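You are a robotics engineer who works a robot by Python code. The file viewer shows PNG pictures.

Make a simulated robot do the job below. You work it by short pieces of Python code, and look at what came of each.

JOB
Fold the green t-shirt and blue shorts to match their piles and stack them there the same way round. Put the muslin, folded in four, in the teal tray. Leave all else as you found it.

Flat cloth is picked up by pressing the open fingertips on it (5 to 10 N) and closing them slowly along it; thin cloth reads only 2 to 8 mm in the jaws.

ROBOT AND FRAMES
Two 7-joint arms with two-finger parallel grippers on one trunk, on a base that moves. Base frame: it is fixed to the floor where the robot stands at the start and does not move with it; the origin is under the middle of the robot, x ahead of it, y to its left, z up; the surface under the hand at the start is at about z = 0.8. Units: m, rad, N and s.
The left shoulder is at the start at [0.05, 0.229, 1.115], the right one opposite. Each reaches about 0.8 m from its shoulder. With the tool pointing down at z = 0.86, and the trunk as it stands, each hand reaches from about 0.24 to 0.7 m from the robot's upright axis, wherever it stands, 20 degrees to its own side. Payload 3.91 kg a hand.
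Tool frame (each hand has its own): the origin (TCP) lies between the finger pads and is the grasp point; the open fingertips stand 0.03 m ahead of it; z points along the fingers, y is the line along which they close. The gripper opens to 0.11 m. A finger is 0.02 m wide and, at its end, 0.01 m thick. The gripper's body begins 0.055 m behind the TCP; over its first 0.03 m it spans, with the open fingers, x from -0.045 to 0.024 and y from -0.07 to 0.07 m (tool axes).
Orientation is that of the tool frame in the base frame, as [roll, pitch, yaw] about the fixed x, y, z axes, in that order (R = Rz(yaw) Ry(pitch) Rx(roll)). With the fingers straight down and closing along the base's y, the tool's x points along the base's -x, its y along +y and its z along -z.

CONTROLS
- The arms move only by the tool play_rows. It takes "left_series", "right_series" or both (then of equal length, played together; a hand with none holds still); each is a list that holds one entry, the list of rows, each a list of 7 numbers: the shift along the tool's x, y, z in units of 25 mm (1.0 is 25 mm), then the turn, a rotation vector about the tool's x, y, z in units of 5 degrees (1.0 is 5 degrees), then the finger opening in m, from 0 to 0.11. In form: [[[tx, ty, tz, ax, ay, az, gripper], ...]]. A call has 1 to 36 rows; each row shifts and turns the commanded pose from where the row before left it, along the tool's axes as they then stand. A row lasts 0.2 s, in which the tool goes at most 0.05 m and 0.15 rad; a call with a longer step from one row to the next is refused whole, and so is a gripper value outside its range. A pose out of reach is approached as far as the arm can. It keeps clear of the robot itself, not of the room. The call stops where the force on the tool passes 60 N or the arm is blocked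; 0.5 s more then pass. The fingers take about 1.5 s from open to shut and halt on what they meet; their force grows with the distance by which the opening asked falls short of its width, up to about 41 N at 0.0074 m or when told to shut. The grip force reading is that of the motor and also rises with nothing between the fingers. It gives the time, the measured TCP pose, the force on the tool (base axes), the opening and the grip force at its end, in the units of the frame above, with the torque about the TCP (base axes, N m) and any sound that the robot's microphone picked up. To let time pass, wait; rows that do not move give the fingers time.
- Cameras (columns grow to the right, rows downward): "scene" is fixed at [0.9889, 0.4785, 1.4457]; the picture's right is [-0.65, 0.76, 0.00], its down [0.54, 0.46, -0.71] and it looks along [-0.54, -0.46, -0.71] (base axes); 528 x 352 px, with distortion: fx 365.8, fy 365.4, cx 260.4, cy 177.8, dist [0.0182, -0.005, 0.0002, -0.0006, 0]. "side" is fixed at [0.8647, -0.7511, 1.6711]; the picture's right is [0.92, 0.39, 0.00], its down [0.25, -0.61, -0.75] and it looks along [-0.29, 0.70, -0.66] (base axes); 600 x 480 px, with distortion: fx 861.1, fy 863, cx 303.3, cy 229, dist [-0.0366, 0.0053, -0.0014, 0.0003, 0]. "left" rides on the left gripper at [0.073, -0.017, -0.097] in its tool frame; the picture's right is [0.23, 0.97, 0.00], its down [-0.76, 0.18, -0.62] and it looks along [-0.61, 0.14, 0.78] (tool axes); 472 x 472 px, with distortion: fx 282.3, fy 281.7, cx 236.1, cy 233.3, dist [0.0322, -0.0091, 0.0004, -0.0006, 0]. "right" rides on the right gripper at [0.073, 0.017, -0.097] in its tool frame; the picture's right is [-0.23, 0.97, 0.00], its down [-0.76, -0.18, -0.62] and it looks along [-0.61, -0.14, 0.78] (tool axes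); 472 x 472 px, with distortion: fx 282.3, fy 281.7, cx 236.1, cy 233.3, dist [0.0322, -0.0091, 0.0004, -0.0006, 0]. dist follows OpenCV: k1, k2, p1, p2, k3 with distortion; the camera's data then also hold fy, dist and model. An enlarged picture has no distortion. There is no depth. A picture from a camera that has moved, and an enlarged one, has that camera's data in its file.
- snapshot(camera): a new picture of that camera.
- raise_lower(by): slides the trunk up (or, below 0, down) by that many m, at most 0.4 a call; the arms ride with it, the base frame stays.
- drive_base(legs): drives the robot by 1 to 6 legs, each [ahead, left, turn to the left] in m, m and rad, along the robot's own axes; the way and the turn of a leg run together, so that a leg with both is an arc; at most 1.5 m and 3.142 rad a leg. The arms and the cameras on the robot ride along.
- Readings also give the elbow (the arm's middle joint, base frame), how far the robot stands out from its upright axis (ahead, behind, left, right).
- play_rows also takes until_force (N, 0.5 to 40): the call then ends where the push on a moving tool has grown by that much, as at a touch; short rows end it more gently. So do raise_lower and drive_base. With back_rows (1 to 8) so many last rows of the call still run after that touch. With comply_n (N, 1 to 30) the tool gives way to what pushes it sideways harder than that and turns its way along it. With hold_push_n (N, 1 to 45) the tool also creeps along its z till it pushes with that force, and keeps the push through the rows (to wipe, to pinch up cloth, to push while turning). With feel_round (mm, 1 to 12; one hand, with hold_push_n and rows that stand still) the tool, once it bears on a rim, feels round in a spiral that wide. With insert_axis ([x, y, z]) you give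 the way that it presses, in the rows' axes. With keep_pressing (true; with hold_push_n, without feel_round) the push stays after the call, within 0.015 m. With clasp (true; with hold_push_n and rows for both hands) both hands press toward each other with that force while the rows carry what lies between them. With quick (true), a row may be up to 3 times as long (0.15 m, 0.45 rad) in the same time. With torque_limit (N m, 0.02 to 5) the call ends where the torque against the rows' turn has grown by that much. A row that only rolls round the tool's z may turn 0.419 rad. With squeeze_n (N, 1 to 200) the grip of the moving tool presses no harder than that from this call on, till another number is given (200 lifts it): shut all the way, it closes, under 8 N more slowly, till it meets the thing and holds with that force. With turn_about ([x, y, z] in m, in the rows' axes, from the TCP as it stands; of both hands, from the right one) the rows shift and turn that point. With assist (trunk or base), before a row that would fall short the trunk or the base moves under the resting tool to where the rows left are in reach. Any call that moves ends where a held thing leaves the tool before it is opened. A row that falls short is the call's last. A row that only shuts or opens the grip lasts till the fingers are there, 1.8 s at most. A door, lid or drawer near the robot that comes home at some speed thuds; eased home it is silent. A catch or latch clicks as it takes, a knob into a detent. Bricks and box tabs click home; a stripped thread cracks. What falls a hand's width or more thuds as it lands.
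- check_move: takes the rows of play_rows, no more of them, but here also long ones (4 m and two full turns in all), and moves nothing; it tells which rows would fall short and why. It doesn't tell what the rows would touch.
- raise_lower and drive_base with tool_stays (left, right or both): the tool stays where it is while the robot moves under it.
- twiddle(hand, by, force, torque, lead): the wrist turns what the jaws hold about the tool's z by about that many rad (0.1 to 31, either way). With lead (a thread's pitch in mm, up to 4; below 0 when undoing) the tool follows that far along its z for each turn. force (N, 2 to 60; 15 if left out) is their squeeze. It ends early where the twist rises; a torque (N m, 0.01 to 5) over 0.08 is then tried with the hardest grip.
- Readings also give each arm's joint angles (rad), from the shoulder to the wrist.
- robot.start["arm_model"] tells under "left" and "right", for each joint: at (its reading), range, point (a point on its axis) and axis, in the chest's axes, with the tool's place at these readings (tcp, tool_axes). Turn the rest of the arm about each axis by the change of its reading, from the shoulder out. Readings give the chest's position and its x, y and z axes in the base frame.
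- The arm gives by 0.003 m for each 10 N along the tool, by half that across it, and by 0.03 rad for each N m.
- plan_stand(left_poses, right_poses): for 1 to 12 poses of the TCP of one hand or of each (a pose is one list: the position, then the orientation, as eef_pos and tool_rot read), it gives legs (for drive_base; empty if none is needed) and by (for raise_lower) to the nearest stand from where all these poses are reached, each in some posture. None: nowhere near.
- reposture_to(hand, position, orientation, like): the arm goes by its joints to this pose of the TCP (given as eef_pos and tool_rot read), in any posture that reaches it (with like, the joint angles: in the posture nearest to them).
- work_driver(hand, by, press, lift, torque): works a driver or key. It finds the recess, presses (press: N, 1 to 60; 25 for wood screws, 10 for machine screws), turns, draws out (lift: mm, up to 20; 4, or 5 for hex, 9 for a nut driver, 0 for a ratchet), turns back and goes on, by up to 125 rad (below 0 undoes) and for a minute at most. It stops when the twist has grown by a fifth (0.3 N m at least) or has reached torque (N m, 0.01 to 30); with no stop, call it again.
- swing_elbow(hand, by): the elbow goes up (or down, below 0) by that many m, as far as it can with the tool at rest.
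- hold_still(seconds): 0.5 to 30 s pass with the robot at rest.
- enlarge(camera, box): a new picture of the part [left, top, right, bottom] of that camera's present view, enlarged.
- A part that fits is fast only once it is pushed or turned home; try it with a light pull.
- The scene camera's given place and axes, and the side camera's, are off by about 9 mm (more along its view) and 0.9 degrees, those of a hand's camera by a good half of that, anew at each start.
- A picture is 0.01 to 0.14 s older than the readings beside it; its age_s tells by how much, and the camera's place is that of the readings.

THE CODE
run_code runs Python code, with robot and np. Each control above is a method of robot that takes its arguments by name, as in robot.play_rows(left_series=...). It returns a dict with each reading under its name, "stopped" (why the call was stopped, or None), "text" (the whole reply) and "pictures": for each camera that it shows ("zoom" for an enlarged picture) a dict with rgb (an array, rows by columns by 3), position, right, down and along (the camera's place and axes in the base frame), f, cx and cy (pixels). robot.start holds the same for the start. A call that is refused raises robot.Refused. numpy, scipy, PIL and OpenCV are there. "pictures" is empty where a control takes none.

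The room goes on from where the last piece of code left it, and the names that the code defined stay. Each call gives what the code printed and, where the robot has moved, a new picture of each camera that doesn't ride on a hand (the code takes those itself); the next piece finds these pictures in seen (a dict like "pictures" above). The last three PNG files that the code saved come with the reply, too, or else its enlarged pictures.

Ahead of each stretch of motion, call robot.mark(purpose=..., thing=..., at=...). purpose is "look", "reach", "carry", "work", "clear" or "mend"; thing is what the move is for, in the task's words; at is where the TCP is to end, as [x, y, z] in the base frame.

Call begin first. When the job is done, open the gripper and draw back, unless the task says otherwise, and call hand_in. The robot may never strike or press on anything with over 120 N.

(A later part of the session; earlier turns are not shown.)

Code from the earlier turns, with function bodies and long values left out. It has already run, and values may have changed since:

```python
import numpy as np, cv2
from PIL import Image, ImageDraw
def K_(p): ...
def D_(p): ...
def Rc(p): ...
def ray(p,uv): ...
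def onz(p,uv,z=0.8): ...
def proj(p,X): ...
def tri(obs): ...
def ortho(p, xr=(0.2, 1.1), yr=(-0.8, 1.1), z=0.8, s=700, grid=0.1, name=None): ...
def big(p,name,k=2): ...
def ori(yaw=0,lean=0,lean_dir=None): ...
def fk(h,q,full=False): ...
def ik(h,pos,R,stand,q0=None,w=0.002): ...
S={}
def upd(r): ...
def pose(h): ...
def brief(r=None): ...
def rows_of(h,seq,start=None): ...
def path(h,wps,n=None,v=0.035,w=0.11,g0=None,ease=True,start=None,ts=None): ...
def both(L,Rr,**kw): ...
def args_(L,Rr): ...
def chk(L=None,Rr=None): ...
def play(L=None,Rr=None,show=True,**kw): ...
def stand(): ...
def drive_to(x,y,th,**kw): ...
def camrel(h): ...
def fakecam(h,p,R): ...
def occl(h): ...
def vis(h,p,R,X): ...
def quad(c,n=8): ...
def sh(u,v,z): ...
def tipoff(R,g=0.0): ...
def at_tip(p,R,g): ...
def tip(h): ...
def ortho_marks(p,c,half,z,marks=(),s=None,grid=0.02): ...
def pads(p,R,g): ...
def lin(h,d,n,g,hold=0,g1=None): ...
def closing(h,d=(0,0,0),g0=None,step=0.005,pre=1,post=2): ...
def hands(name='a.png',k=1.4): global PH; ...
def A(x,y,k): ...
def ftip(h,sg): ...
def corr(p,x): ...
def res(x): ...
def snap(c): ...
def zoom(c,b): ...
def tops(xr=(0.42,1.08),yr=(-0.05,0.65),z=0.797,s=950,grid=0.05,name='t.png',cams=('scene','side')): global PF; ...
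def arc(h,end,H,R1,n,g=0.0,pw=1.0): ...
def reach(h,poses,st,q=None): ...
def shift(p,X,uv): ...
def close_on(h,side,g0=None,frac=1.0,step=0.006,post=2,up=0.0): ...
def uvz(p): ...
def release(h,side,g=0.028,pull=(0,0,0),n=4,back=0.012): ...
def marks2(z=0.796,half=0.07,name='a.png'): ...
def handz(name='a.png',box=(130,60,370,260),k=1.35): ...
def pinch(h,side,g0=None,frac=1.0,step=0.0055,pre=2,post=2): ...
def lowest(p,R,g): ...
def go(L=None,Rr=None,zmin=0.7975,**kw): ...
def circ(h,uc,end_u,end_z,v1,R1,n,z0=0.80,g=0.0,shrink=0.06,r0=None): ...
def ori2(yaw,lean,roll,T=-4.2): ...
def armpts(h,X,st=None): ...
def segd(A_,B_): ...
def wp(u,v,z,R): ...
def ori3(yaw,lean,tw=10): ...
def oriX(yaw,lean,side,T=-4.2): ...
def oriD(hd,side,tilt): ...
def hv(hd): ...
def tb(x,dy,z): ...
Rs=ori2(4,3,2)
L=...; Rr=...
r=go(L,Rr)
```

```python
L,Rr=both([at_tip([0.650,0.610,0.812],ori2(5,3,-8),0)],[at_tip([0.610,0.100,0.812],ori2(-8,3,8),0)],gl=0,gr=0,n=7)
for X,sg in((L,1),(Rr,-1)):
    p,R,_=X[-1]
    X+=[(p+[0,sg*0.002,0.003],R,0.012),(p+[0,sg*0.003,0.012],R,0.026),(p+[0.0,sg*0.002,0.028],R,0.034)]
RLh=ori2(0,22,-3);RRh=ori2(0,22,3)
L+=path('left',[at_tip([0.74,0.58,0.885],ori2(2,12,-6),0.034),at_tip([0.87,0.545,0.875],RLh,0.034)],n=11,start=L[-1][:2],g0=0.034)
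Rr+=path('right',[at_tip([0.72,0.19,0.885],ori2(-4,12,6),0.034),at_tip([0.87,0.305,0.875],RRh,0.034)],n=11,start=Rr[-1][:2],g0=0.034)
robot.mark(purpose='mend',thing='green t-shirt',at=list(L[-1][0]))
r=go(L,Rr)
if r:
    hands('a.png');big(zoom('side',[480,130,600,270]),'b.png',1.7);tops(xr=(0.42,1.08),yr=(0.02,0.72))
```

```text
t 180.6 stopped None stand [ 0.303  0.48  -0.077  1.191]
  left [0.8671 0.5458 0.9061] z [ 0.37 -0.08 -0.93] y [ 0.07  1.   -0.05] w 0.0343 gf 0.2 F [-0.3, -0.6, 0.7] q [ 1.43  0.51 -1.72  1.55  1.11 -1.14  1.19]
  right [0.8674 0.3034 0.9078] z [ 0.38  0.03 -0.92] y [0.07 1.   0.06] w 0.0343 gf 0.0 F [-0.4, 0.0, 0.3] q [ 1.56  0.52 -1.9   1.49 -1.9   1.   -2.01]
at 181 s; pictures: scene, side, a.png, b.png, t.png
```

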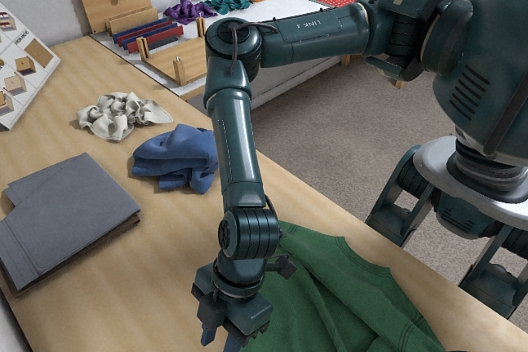

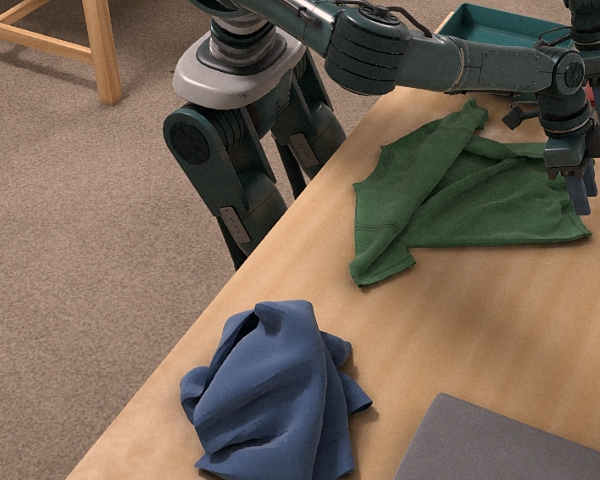

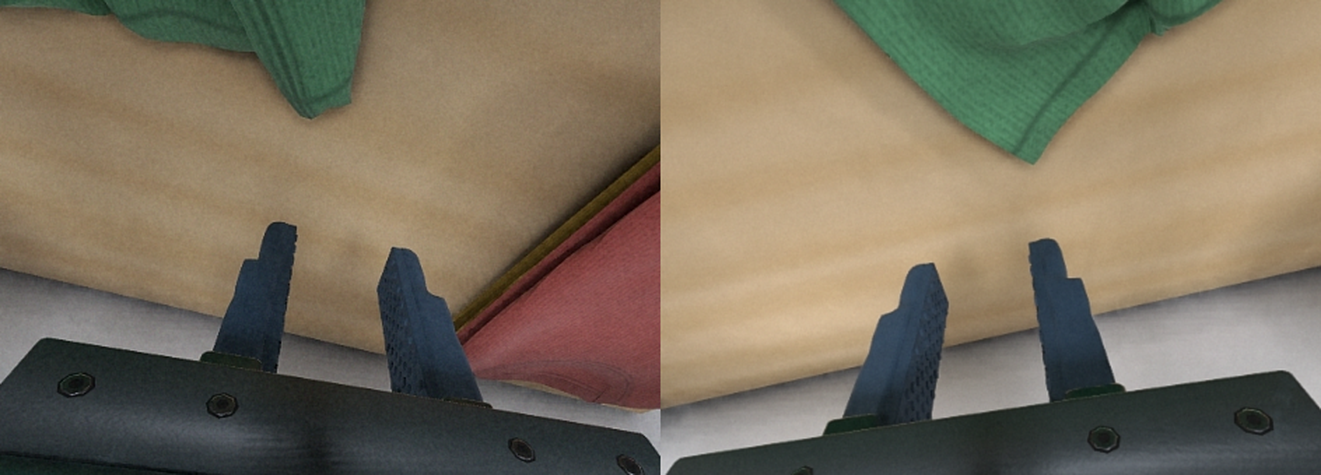

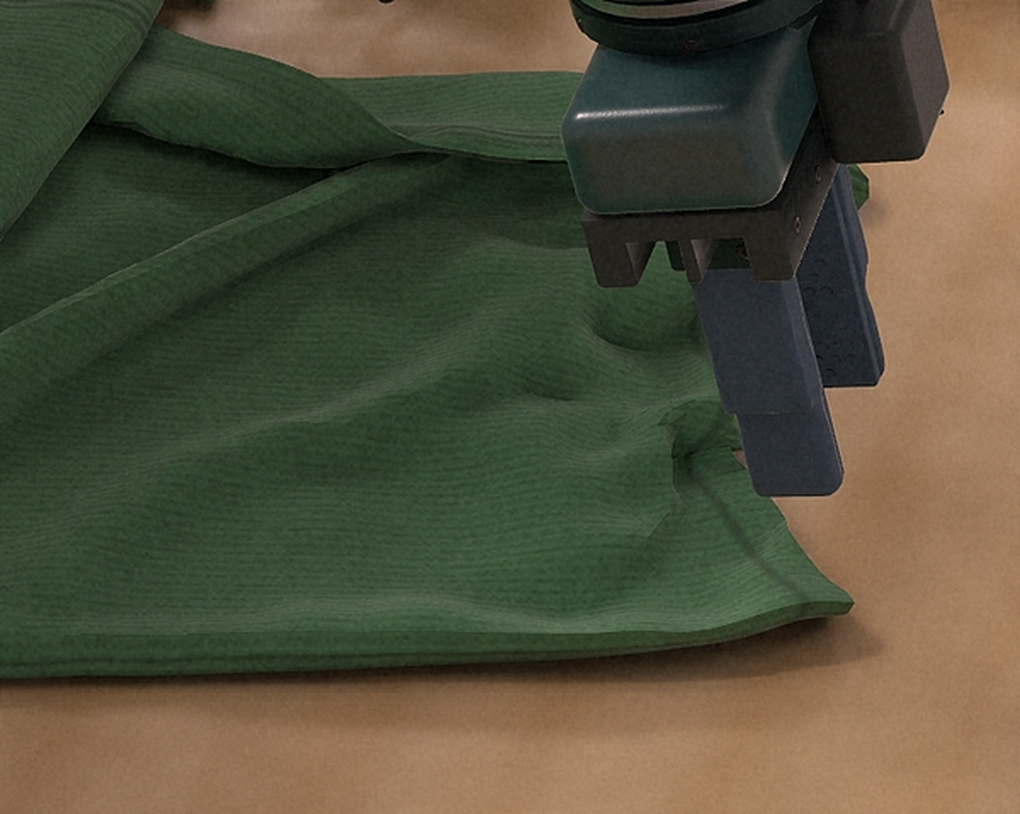

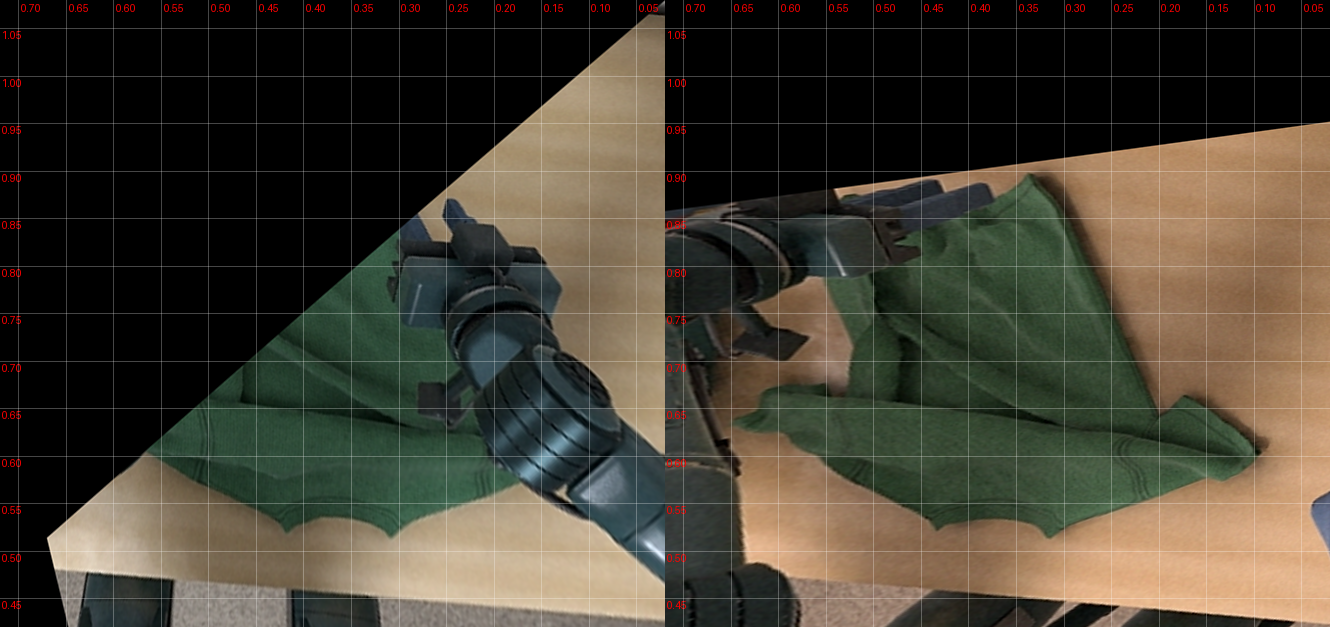

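```python
Zl=zoom('left',[140,0,300,110]);Zr=zoom('right',[170,0,370,140])
a=ortho_marks(Zl,[0.87,0.53],0.05,0.803,grid=0.01);b=ortho_marks(Zr,[0.875,0.33],0.05,0.805,grid=0.01)
Image.fromarray(np.hstack([np.array(a)[:598,:598],np.array(b)[:598,:598]])).save('a.png');big(Zl,'b.png',1.6)
Zs=zoom('side',[480,130,600,270])
print(tri([(Zs,A(853,605,1.7)),(snap('right'),A(1032-661,163,1.4))]))
```

```text
(array([0.89895385, 0.32990584, 0.80240712]), [2.831711000413019, 1.7363862856328234])
at 181 s; pictures: a.png, b.png
```

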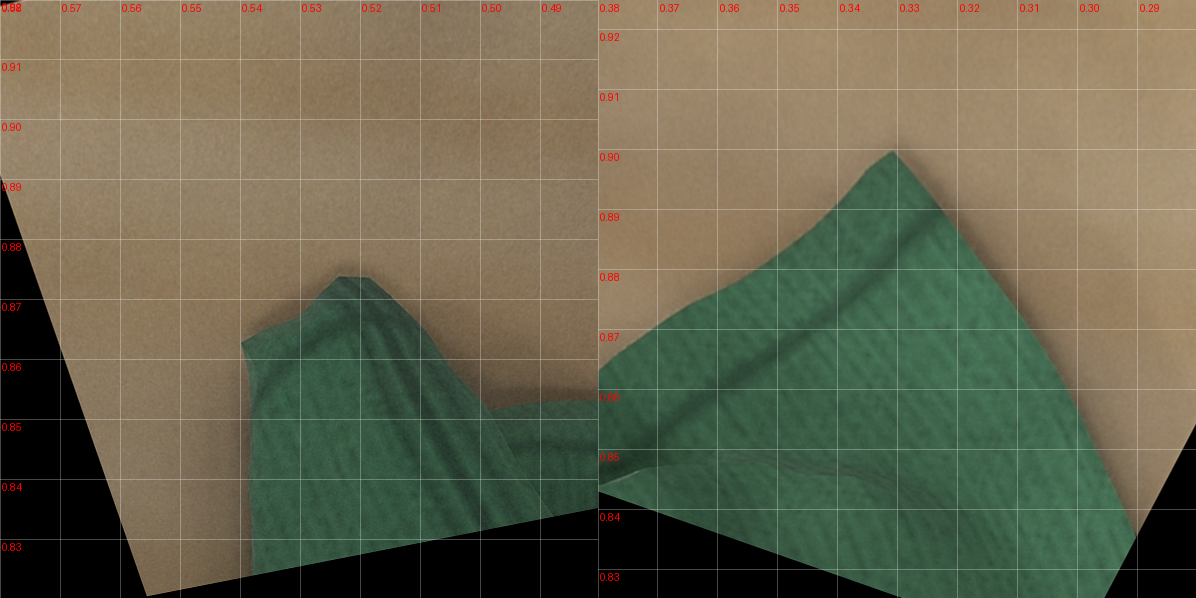

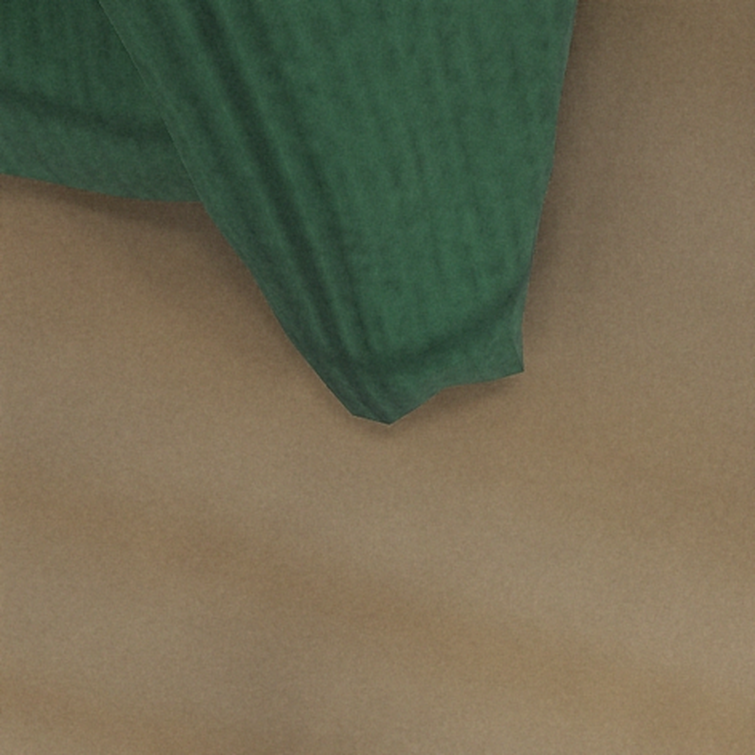

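```python
RLh=oriD(92,18,-6);RRh=oriD(124,18,-3)
gL=np.array([0.863,0.516,0.808]);gR=np.array([0.883,0.328,0.806])
L,Rr=both([at_tip(gL+[0,0.003,0.025],RLh,0.032),at_tip(gL,RLh,0.032)],[at_tip(gR+[0,0,0.025],RRh,0.032),at_tip(gR,RRh,0.032)],ts=[3,4],n=10)
robot.mark(purpose='mend',thing='green t-shirt',at=list(L[-1][0]))
r=go(L,Rr)
if r: marks2(z=0.798,half=0.05)
```

```text
NOT RUN: right hand would fall short: row 8, 10 (row 8: joint 7 at its end (1 is at the shoulder); short by 0.005 m and 0.017 rad; another posture of the arm reaches the last pose; with assist the robot looks for a place from which the rows are in reach)
at 181 s; pictures: scene, side
```

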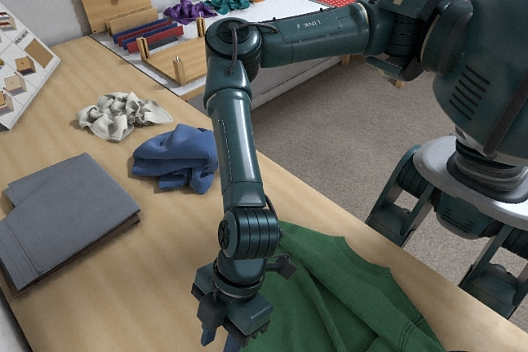

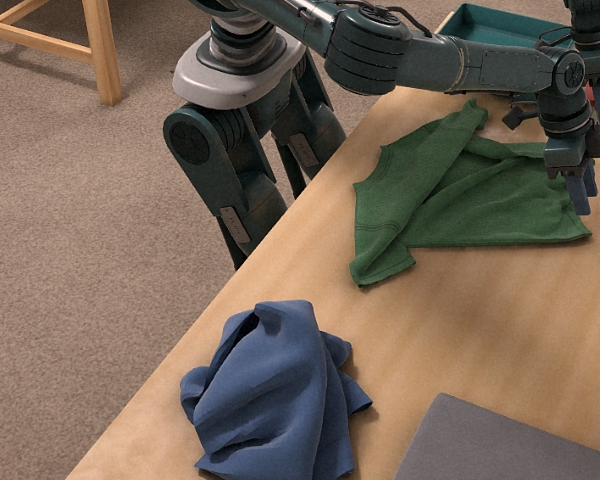

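```python
RRh=oriD(112,18,-3)
gR=np.array([0.882,0.326,0.806])
L,Rr=both([at_tip(gL+[0,0.003,0.025],RLh,0.032),at_tip(gL,RLh,0.032)],[at_tip(gR+[0,0,0.025],RRh,0.032),at_tip(gR,RRh,0.032)],ts=[3,4],n=8)
r=go(L,Rr)
if r: marks2(z=0.798,half=0.05)
```

```text
t 182.6 stopped None stand [ 0.303  0.48  -0.077  1.191]
  left [0.8634 0.5137 0.8394] z [ 0.3   0.11 -0.95] y [-0.03  0.99  0.1 ] w 0.0314 gf 0.0 F [0.0, -0.5, 0.7] q [ 1.33  0.26 -1.78  1.28  1.07 -1.24  1.26]
  right [0.8827 0.3235 0.8377] z [ 0.27  0.16 -0.95] y [-0.38  0.93  0.05] w 0.0312 gf 0.0 F [0.1, 0.3, 0.1] q [ 1.39  0.4  -1.86  1.19 -1.68  0.87 -2.74]
at 183 s; pictures: scene, side, a.png
```

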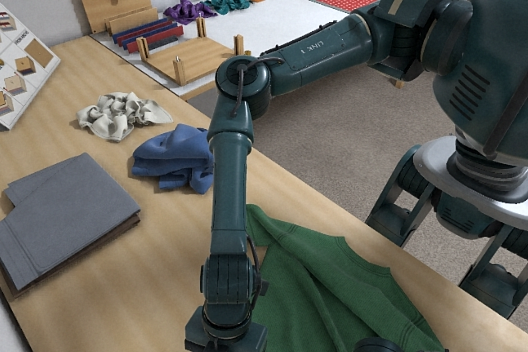

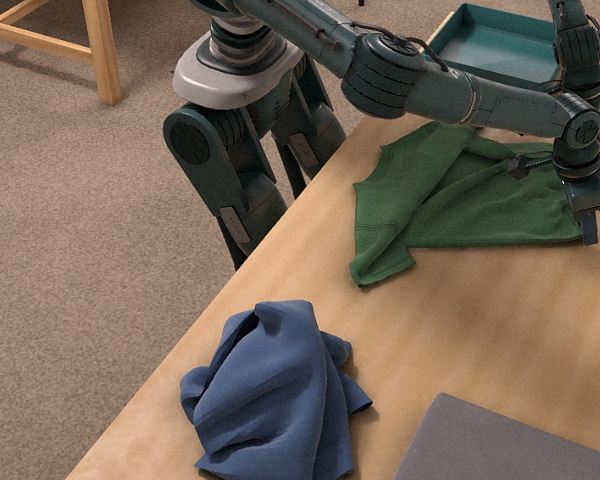

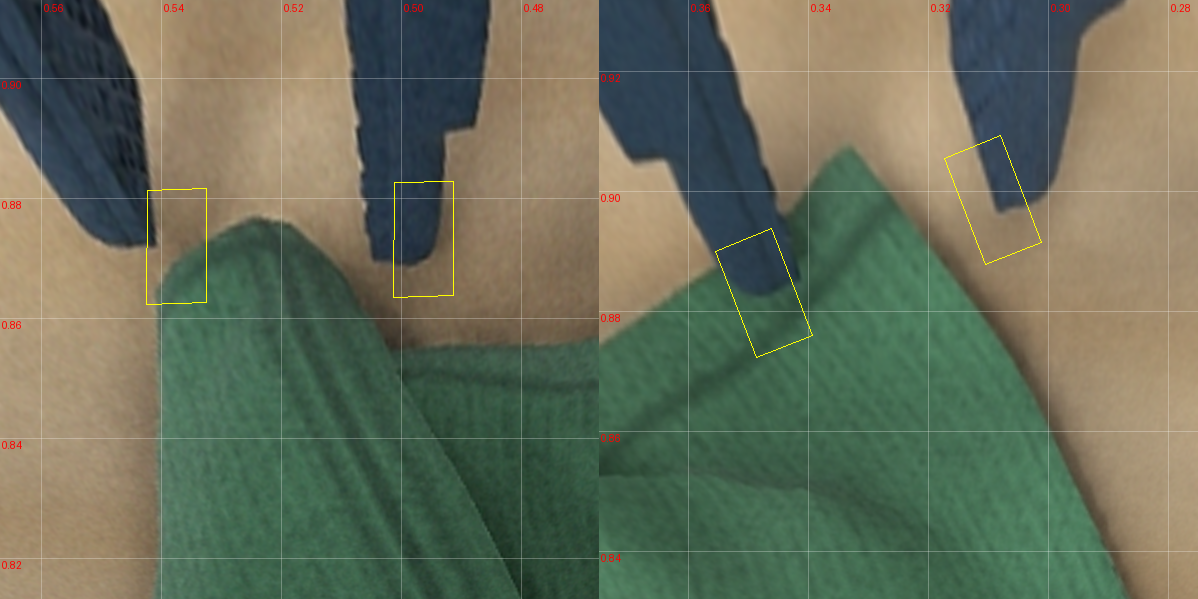

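```python
def press_pinch(dL,dR,sL,sR,g,n=2,hold=4,F=6,step=0.0055,fr=1.0,show=True):
    a=lin('left',dL,n,g,hold) if dL is not None else None;b=lin('right',dR,n,g,hold) if dR is not None else None
    r=go(a,b,hold_push_n=F,zmin=0.791)
    if not r: return None
    hs=[h for h,d in(('left',dL),('right',dR)) if d is not None]
    print([tip(h).round(4) for h in hs]);handz('b.png',box=(100,40,400,280))
    if not all(S[h+'_force'][2]>2.8 for h in hs): print('NO TOUCH YET');return None
    r=play(pinch('left',sL,g,frac=fr,step=step,pre=1) if a else None,pinch('right',sR,g,frac=fr,step=step,pre=1) if b else None,hold_push_n=F)
    print([tip(h).round(4) for h in hs]);handz('a.png',box=(100,40,400,280));return r
r=press_pinch([-0.004,-0.003,-0.009],[0,-0.002,-0.009],1,1,0.031)
```

```text
t 184.1 stopped None stand [ 0.302  0.48  -0.077  1.191]
  left [0.8598 0.5108 0.8292] z [ 0.3   0.11 -0.95] y [-0.03  0.99  0.1 ] w 0.0312 gf 0.1 F [-3.8, 0.8, 5.5] q [ 1.31  0.25 -1.78  1.26  1.06 -1.23  1.27]
  right [0.8845 0.3232 0.8273] z [ 0.27  0.16 -0.95] y [-0.37  0.93  0.05] w 0.0312 gf 0.1 F [0.0, -0.4, 4.7] q [ 1.37  0.39 -1.86  1.15 -1.67  0.85 -2.76]
[array([0.8594, 0.514 , 0.7977]), array([0.8838, 0.3247, 0.7957])]
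t 186.1 stopped None stand [ 0.302  0.479 -0.077  1.191]
  left [0.8601 0.5239 0.828 ] z [ 0.31  0.1  -0.95] y [-0.03  0.99  0.1 ] w 0.0036 gf 9.4 F [0.0, -1.9, 5.9] q [ 1.31  0.29 -1.78  1.3   1.04 -1.22  1.27]
  right [0.8807 0.3346 0.828 ] z [ 0.27  0.16 -0.95] y [-0.37  0.93  0.05] w 0.0019 gf 41.0 F [0.9, -1.3, 5.9] q [ 1.37  0.37 -1.87  1.17 -1.7   0.86 -2.71]
[array([0.8599, 0.527 , 0.7965]), array([0.88  , 0.3359, 0.7964])]
at 186 s; pictures: scene, side, b.png, a.png
```

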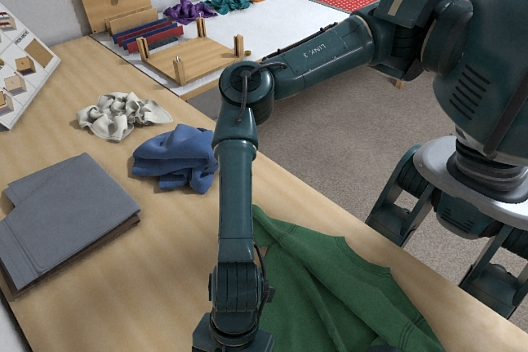

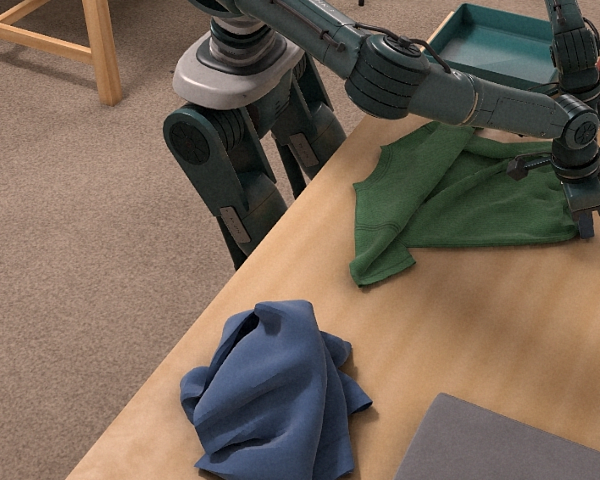

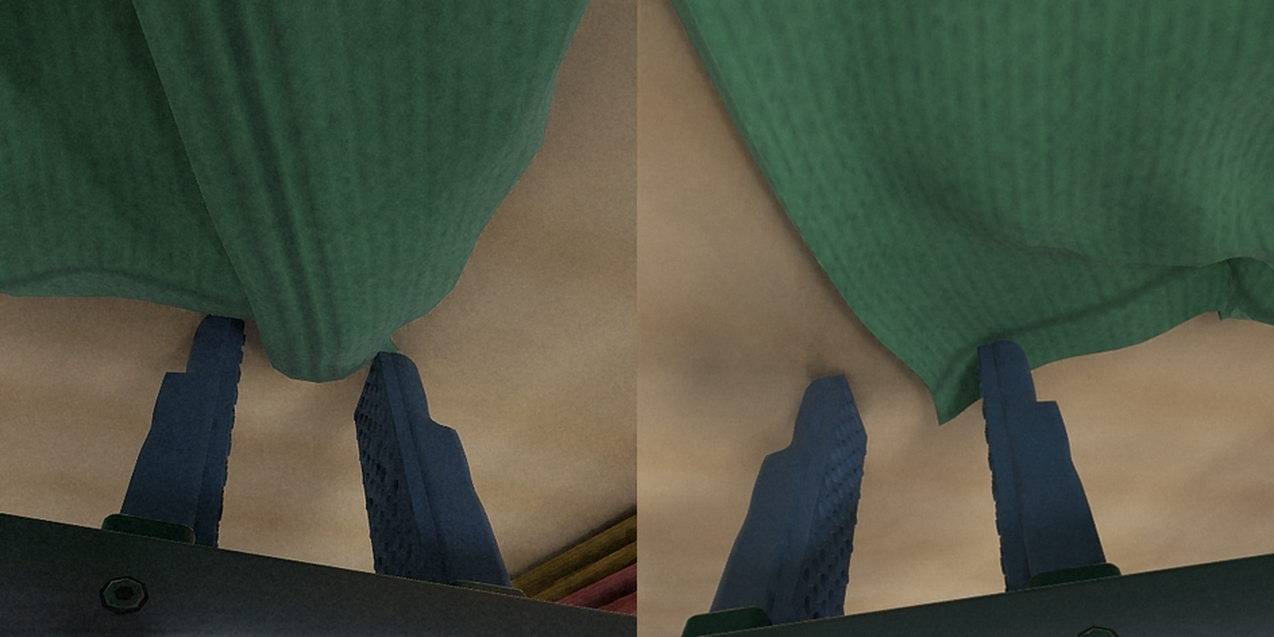

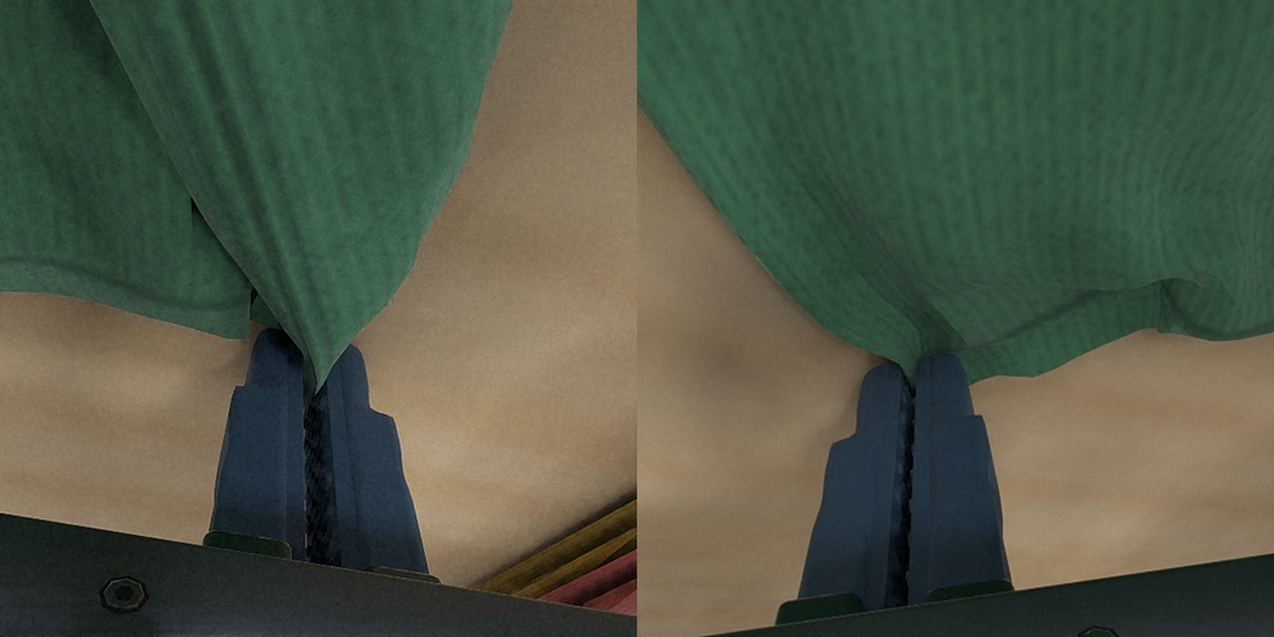

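```python
import inspect
brief();print(stand())
tops(xr=(0.42,1.10),yr=(0.0,0.95),s=800)
big(snap('scene'),'a.png',2)
hands('b.png')
```

```text
t 186.1 stopped None stand [ 0.302  0.479 -0.077  1.191]
  left [0.8601 0.5239 0.828 ] z [ 0.31  0.1  -0.95] y [-0.03  0.99  0.1 ] w 0.0036 gf 9.4 F [0.0, -1.9, 5.9] q [ 1.31  0.29 -1.78  1.3   1.04 -1.22  1.27]
  right [0.8807 0.3346 0.828 ] z [ 0.27  0.16 -0.95] y [-0.37  0.93  0.05] w 0.0019 gf 41.0 F [0.9, -1.3, 5.9] q [ 1.37  0.37 -1.87  1.17 -1.7   0.86 -2.71]
[0.302, 0.4793, -0.0769789798316939, 1.1909]
at 186 s; pictures: t.png, a.png, b.png
```

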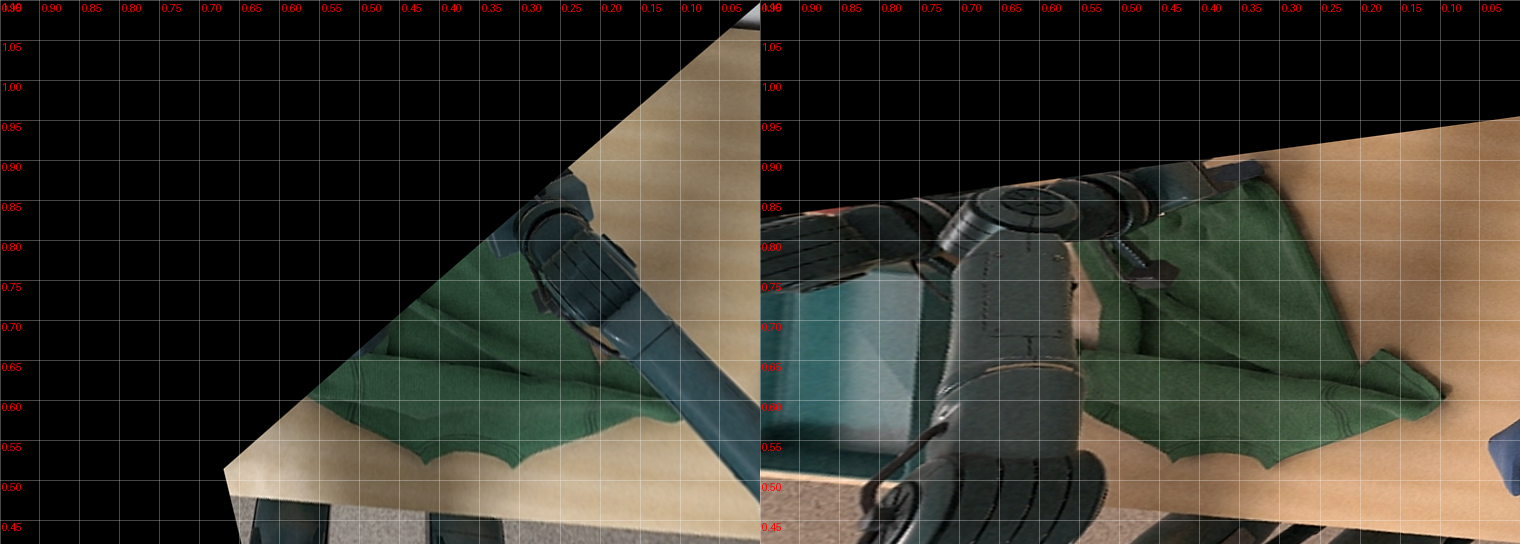

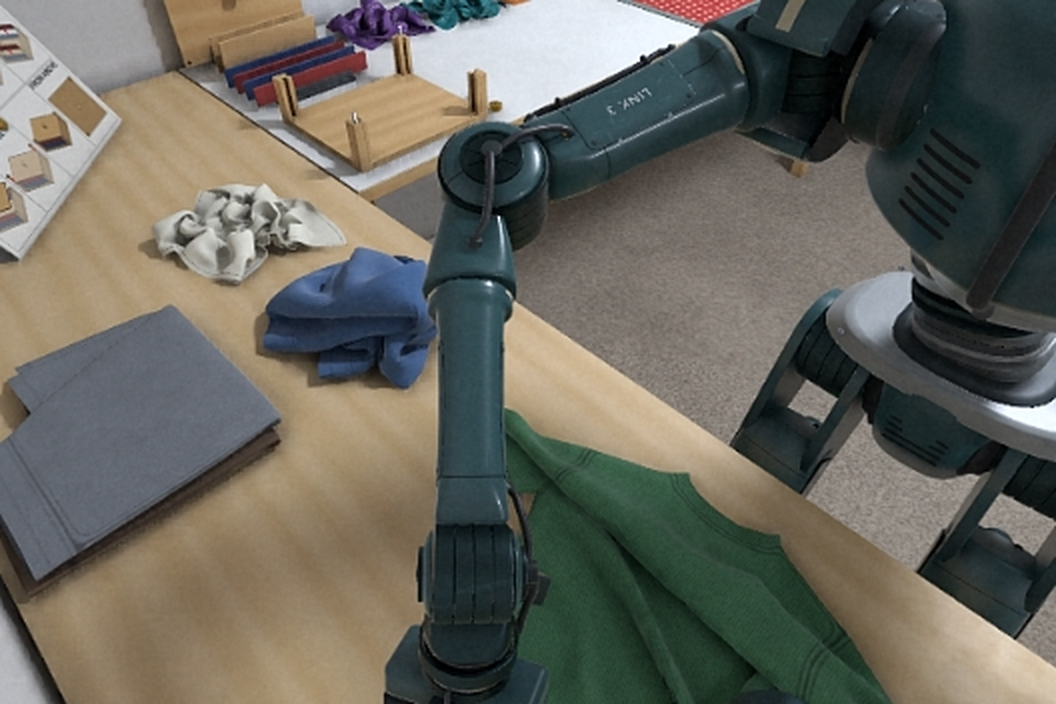

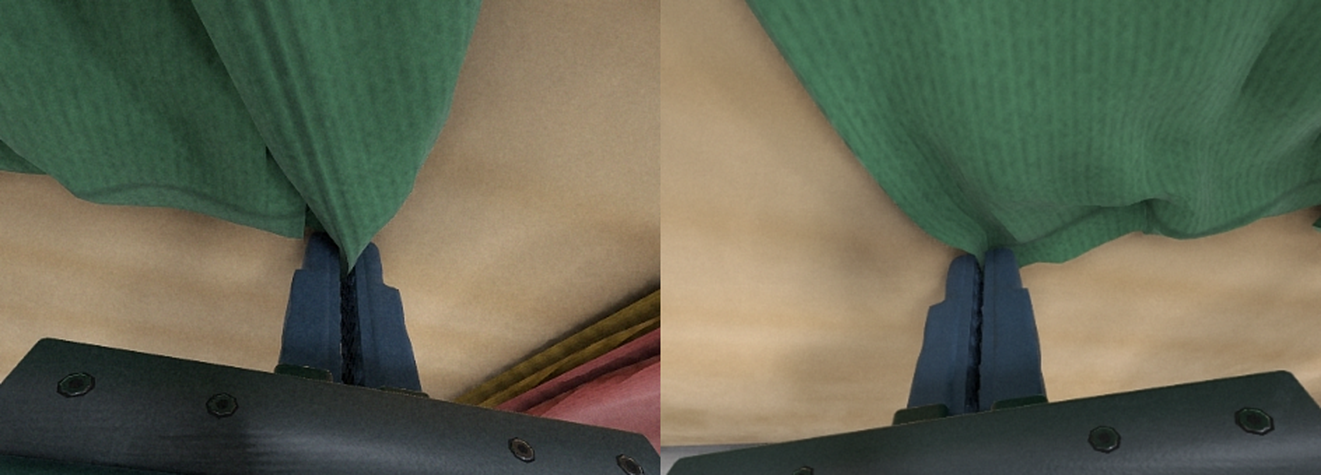

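```python
O=np.array([1.01,0.33]);
def F(x,u,z,yc=0.33,x0=1.01,T=-4.3):
    a=np.radians(T);return np.array([x0+(x-x0)*np.cos(a)-u*np.sin(a), yc+(x-x0)*np.sin(a)+u*np.cos(a), z])
for st in (stand(),[0.295,0.385,-0.078,1.19],[0.295,0.385,-0.078,1.12]):
    print(st)
    reach('left',[at_tip(F(0.80,0.165,1.10),oriD(86,35,-6),0),at_tip(F(1.015,0.165,0.805),oriD(86,34,-6),0),at_tip(F(1.015,0.01,0.82),oriD(86,34,-10),0)],st)
    reach('right',[at_tip(F(0.80,-0.165,1.10),oriD(92,35,3),0),at_tip(F(1.015,-0.165,0.805),oriD(92,34,3),0),at_tip(F(1.015,-0.01,0.82),oriD(92,34,10),0)],st)
```

```text
[0.302, 0.4793, -0.0769789798316939, 1.1909]
  left [0.804 0.508 1.13 ] [ 1.81  0.44 -1.53  1.87  1.2  -1.64  1.37] 0.0 0.0
  left [1.019 0.492 0.835] [ 1.23 -0.19 -1.67  0.2   1.07 -0.76  0.65] 0.005 0.016
  left [1.007 0.335 0.85 ] [ 1.22 -0.36 -1.57  0.29  0.75 -0.82  0.9 ] 0.05 0.167
  right [0.779 0.182 1.13 ] [ 1.88  1.09 -1.62  2.04 -1.83  1.34 -2.29] 0.0 0.0
  right [0.994 0.166 0.835] [ 1.25  0.36 -1.65  0.63 -1.82  0.65 -2.85] 0.0 0.0
  right [1.006 0.325 0.85 ] [ 1.3  -0.02 -1.79  0.47 -2.02  0.79 -2.52] 0.0 0.0
[0.295, 0.385, -0.078, 1.19]
  left [0.804 0.508 1.13 ] [ 1.8   0.74 -1.52  2.01  1.2  -1.59  1.21] 0.0 0.0
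  left [1.019 0.492 0.835] [ 1.26  0.13 -1.68  0.56  1.05 -0.78  0.7 ] 0.0 0.0
  left [1.007 0.335 0.85 ] [ 1.25 -0.3  -1.71  0.2   0.99 -0.82  0.76] 0.019 0.064
  right [0.779 0.182 1.13 ] [ 1.92  0.82 -1.66  2.02 -1.85  1.38 -2.02] 0.0 0.0
  right [0.994 0.166 0.835] [ 1.28  0.19 -1.75  0.6  -1.9   0.68 -2.62] 0.0 0.0
  right [1.006 0.325 0.85 ] [ 1.26 -0.29 -1.8   0.2  -2.01  0.76 -2.52] 0.015 0.046
[0.295, 0.385, -0.078, 1.12]
  left [0.804 0.508 1.13 ] [ 1.91  0.71 -1.43  1.91  1.33 -1.68  1.13] 0.0 0.0
  left [1.019 0.492 0.835] [ 1.38  0.24 -1.67  0.8   1.05 -0.93  0.76] 0.0 0.0
  left [1.007 0.335 0.85 ] [ 1.37 -0.32 -1.66  0.2   1.05 -0.95  0.68] 0.007 0.027
  right [0.779 0.182 1.13 ] [ 2.07  0.78 -1.62  1.92 -1.69  1.45 -2.11] 0.0 0.0
  right [0.994 0.166 0.835] [ 1.43  0.29 -1.79  0.82 -1.88  0.79 -2.53] 0.0 0.0
  right [1.006 0.325 0.85 ] [ 1.39 -0.3  -1.8   0.2  -1.89  0.9  -2.6 ] 0.002 0.009
at 186 s; pictures: none, as the robot has not moved
```

```python
print(S['text'][:1500])
for st in ([0.293,0.365,-0.078,1.115],):
    print(st)
    reach('left',[at_tip(F(0.80,0.165,1.10),oriD(86,35,-6),0),at_tip(F(1.01,0.165,0.805),oriD(86,38,-6),0),at_tip(F(1.005,0.025,0.82),oriD(86,38,0),0)],st)
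    reach('right',[at_tip(F(0.80,-0.165,1.10),oriD(92,35,3),0),at_tip(F(1.01,-0.165,0.805),oriD(92,38,3),0),at_tip(F(1.005,-0.025,0.82),oriD(92,38,0),0)],st)
print(lowest(*at_tip(F(1.01,0.165,0.805),oriD(86,38,-6),0)))
```

```text
time: 186.1
left_eef_pos: [0.8601, 0.5239, 0.828]
left_tool_rot: [3.037, 0.316, -3.142]
left_force: [0.0, -1.9, 5.9]
left_mean force: [-0.24, -1.7, 5.26]
left_ft_torque: [0.05, 0.0, 0.02]
left_width: 0.0036
left_grip_force: 9.4
left_joint angles: [1.311, 0.293, -1.778, 1.3, 1.044, -1.22, 1.274]
left_elbow: [0.666, 0.7519, 1.109]
right_eef_pos: [0.8807, 0.3346, 0.828]
right_tool_rot: [3.093, 0.316, -2.773]
right_force: [0.9, -1.3, 5.9]
right_mean force: [0.54, -1.59, 6.21]
right_ft_torque: [0.0, 0.02, 0.0]
right_width: 0.0019
right_grip_force: 41.0
right_joint angles: [1.374, 0.372, -1.866, 1.169, -1.698, 0.855, -2.71]
right_elbow: [0.6161, 0.1309, 1.1272]
left joints allow a turn about the tool's z of: [4.363, -2.618]
right joints allow a turn about the tool's z of: [5.76, -0.175]
trunk travel left (down, up): [-0.41, 0.093]
robot x, y, heading: [0.3031, 0.4795, -0.079]
stands out: [0.62, 0.3, 0.37, 0.4]
chest position: [0.302, 0.4793, 1.1909]
chest axes: [[0.997, -0.0769, 0.001], [0.0769, 0.997, 0.0003], [-0.001, -0.0002, 1.0]]
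stops so far: 1, the hardest at 80 N
[0.293, 0.365, -0.078, 1.115]
  left [0.804 0.508 1.13 ] [ 1.91  0.76 -1.42  1.91  1.34 -1.68  1.08] 0.0 0.0
  left [1.012 0.492 0.835] [ 1.38  0.36 -1.68  0.97  0.94 -0.89  0.86] 0.0 0.0
  left [0.996 0.356 0.85 ] [ 1.39  0.07 -1.64  0.8   0.95 -0.94  0.98] 0.0 0.0
  right [0.779 0.182 1.13 ] [ 2.08  0.72 -1.63  1.9  -1.67  1.46 -2.08] 0.0 0.0
  right [0.987 0.167 0.835] [ 1.46  0.3  -1.85  0.94 -2.    0.75 -2.33] 0.0 0.0
  right [0.993 0.305 0.85 ] [ 1.45 -0.04 -1.81  0.7  -1.98  0.82 -2.27] 0.0 0.0
(np.float64(0.8042683007571264), np.float64(0.8347111677465613))
at 186 s; pictures: none, as the robot has not moved
```

```python
robot.mark(purpose='work',thing='green t-shirt',at=[0.84,0.56,1.0])
L=[at_tip((0.86,0.53,0.83),oriD(91,20,-5),0),at_tip((0.845,0.555,0.99),oriD(88,28,-5),0)]
R_=[at_tip((0.875,0.335,0.83),oriD(108,20,-2),0),at_tip((0.83,0.305,0.99),oriD(96,28,3),0)]
a,b=both(L,R_,gl=0,gr=0,v=0.028)
print(len(a));r=go(a,b)
hands('b.png')
```

```text
10
t 188.6 stopped None stand [ 0.303  0.479 -0.077  1.19 ]
  left [0.8412 0.552  1.0191] z [ 0.47  0.06 -0.88] y [0.04 1.   0.09] w 0.0036 gf 9.1 F [-0.5, -1.0, 0.7] q [ 1.63  0.54 -1.66  1.78  1.12 -1.45  1.3 ]
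  right [0.8241 0.3064 1.0184] z [ 0.47  0.01 -0.88] y [-0.1   0.99 -0.05] w 0.0019 gf 40.9 F [-0.5, 0.0, 0.4] q [ 1.76  0.65 -1.83  1.83 -1.91  1.18 -2.06]
at 189 s; pictures: scene, side, b.png
```

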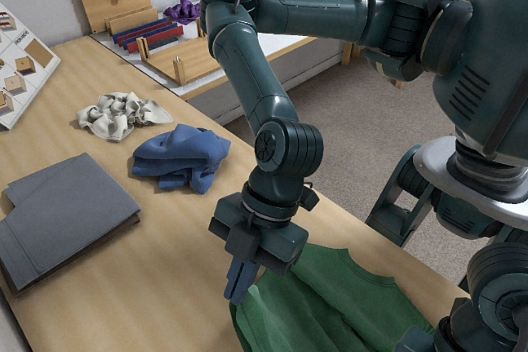

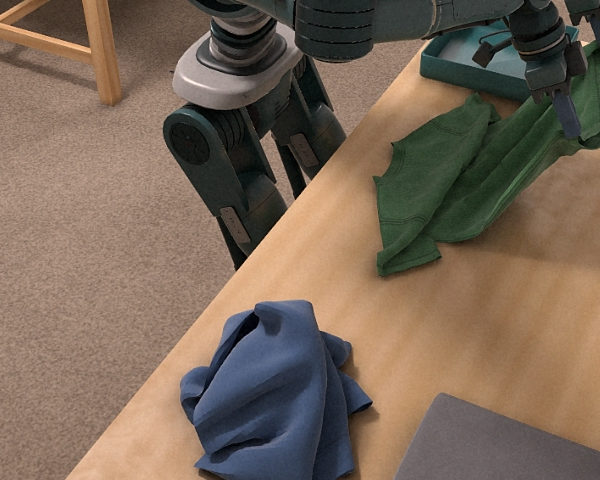

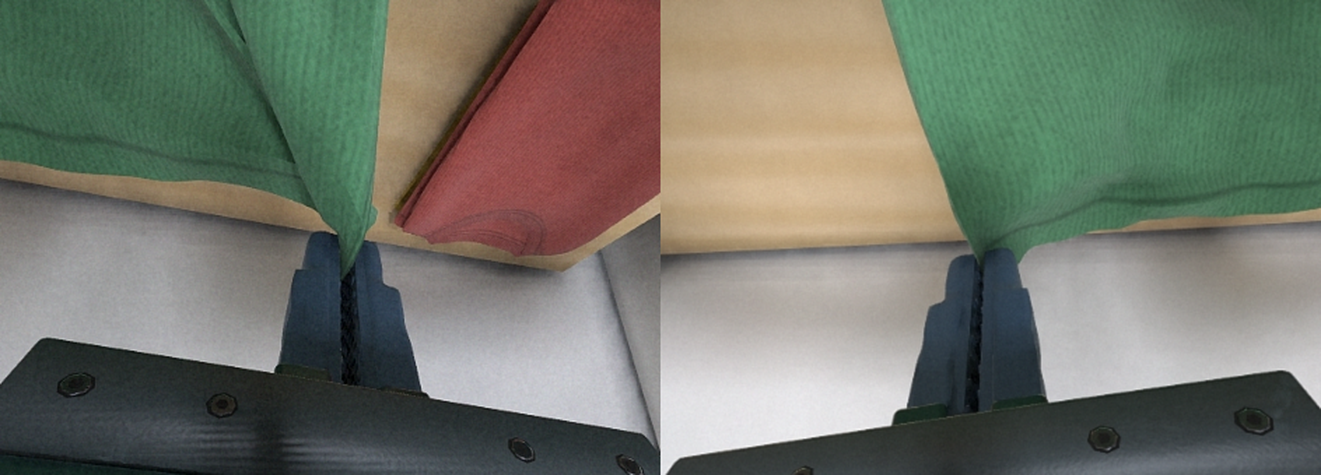

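```python
pl=snap('left');pr=snap('right')
Image.fromarray(np.hstack([pl['rgb'],pr['rgb']])).resize((1604,802),Image.LANCZOS).save('a.png')
z=zoom('left',[180,110,320,230]);Image.fromarray(z['rgb']).save('b.png')
z=zoom('side',[440,10,600,170]);Image.fromarray(z['rgb']).save('t.png')
print(proj(snap('side'),tip('left')),proj(snap('scene'),tip('left')),proj(pr,tip('left')))
```

```text
[[604.42336305  50.71354334]] [[409.90326694 462.31833791]] [[734.9008409  148.42172287]]
at 193 s; pictures: a.png, b.png, t.png
```

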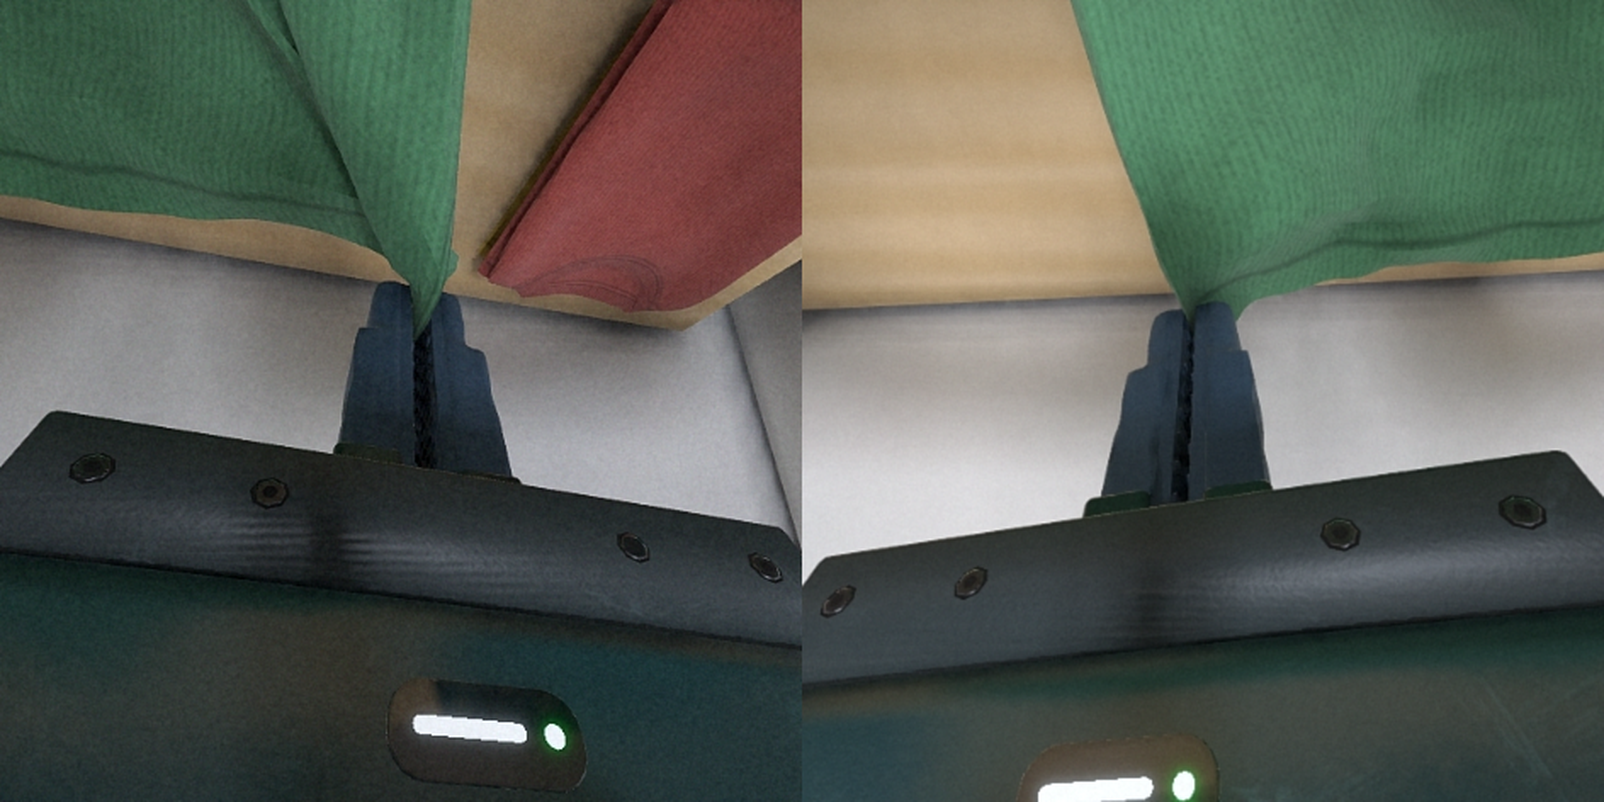

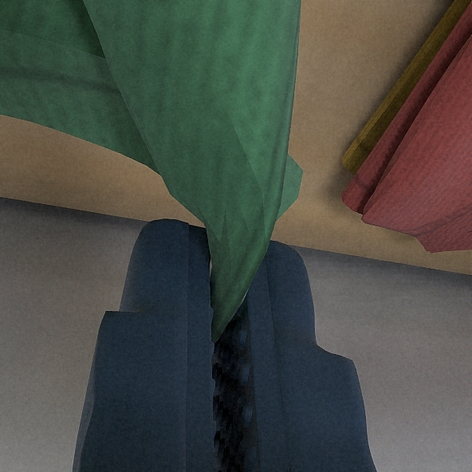

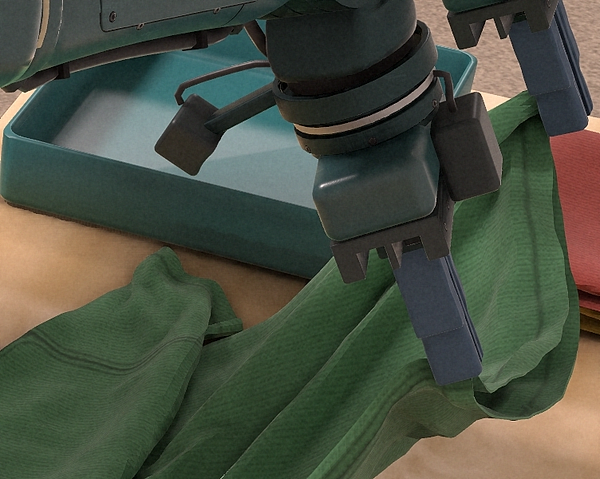

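```python
robot.mark(purpose='work',thing='green t-shirt',at=[0.80,0.50,1.13])
drive_to(0.293,0.365,-0.078)
L=[at_tip(F(0.80,0.158,1.10),oriD(86,35,-8),0)]
R_=[at_tip(F(0.80,-0.158,1.10),oriD(90,35,8),0)]
a,b=both(L,R_,gl=0,gr=0,v=0.022)
print(len(a));r=go(a,b)
hands('b.png');big(snap('side'),'a.png',2)
```

```text
9
t 197.5 stopped None stand [ 0.293  0.365 -0.077  1.19 ]
  left [0.803  0.499  1.1301] z [ 0.58  0.08 -0.81] y [0.07 0.99 0.14] w 0.0038 gf 9.4 F [-0.4, -2.3, 0.9] q [ 1.83  0.76 -1.56  2.    1.21 -1.59  1.19]
  right [0.78   0.192  1.1302] z [ 0.57 -0.11 -0.81] y [-0.    0.99 -0.14] w 0.0019 gf 41.2 F [-0.6, 1.0, 0.1] q [ 1.98  0.66 -1.73  1.98 -1.86  1.44 -1.92]
at 198 s; pictures: scene, side, b.png, a.png
```

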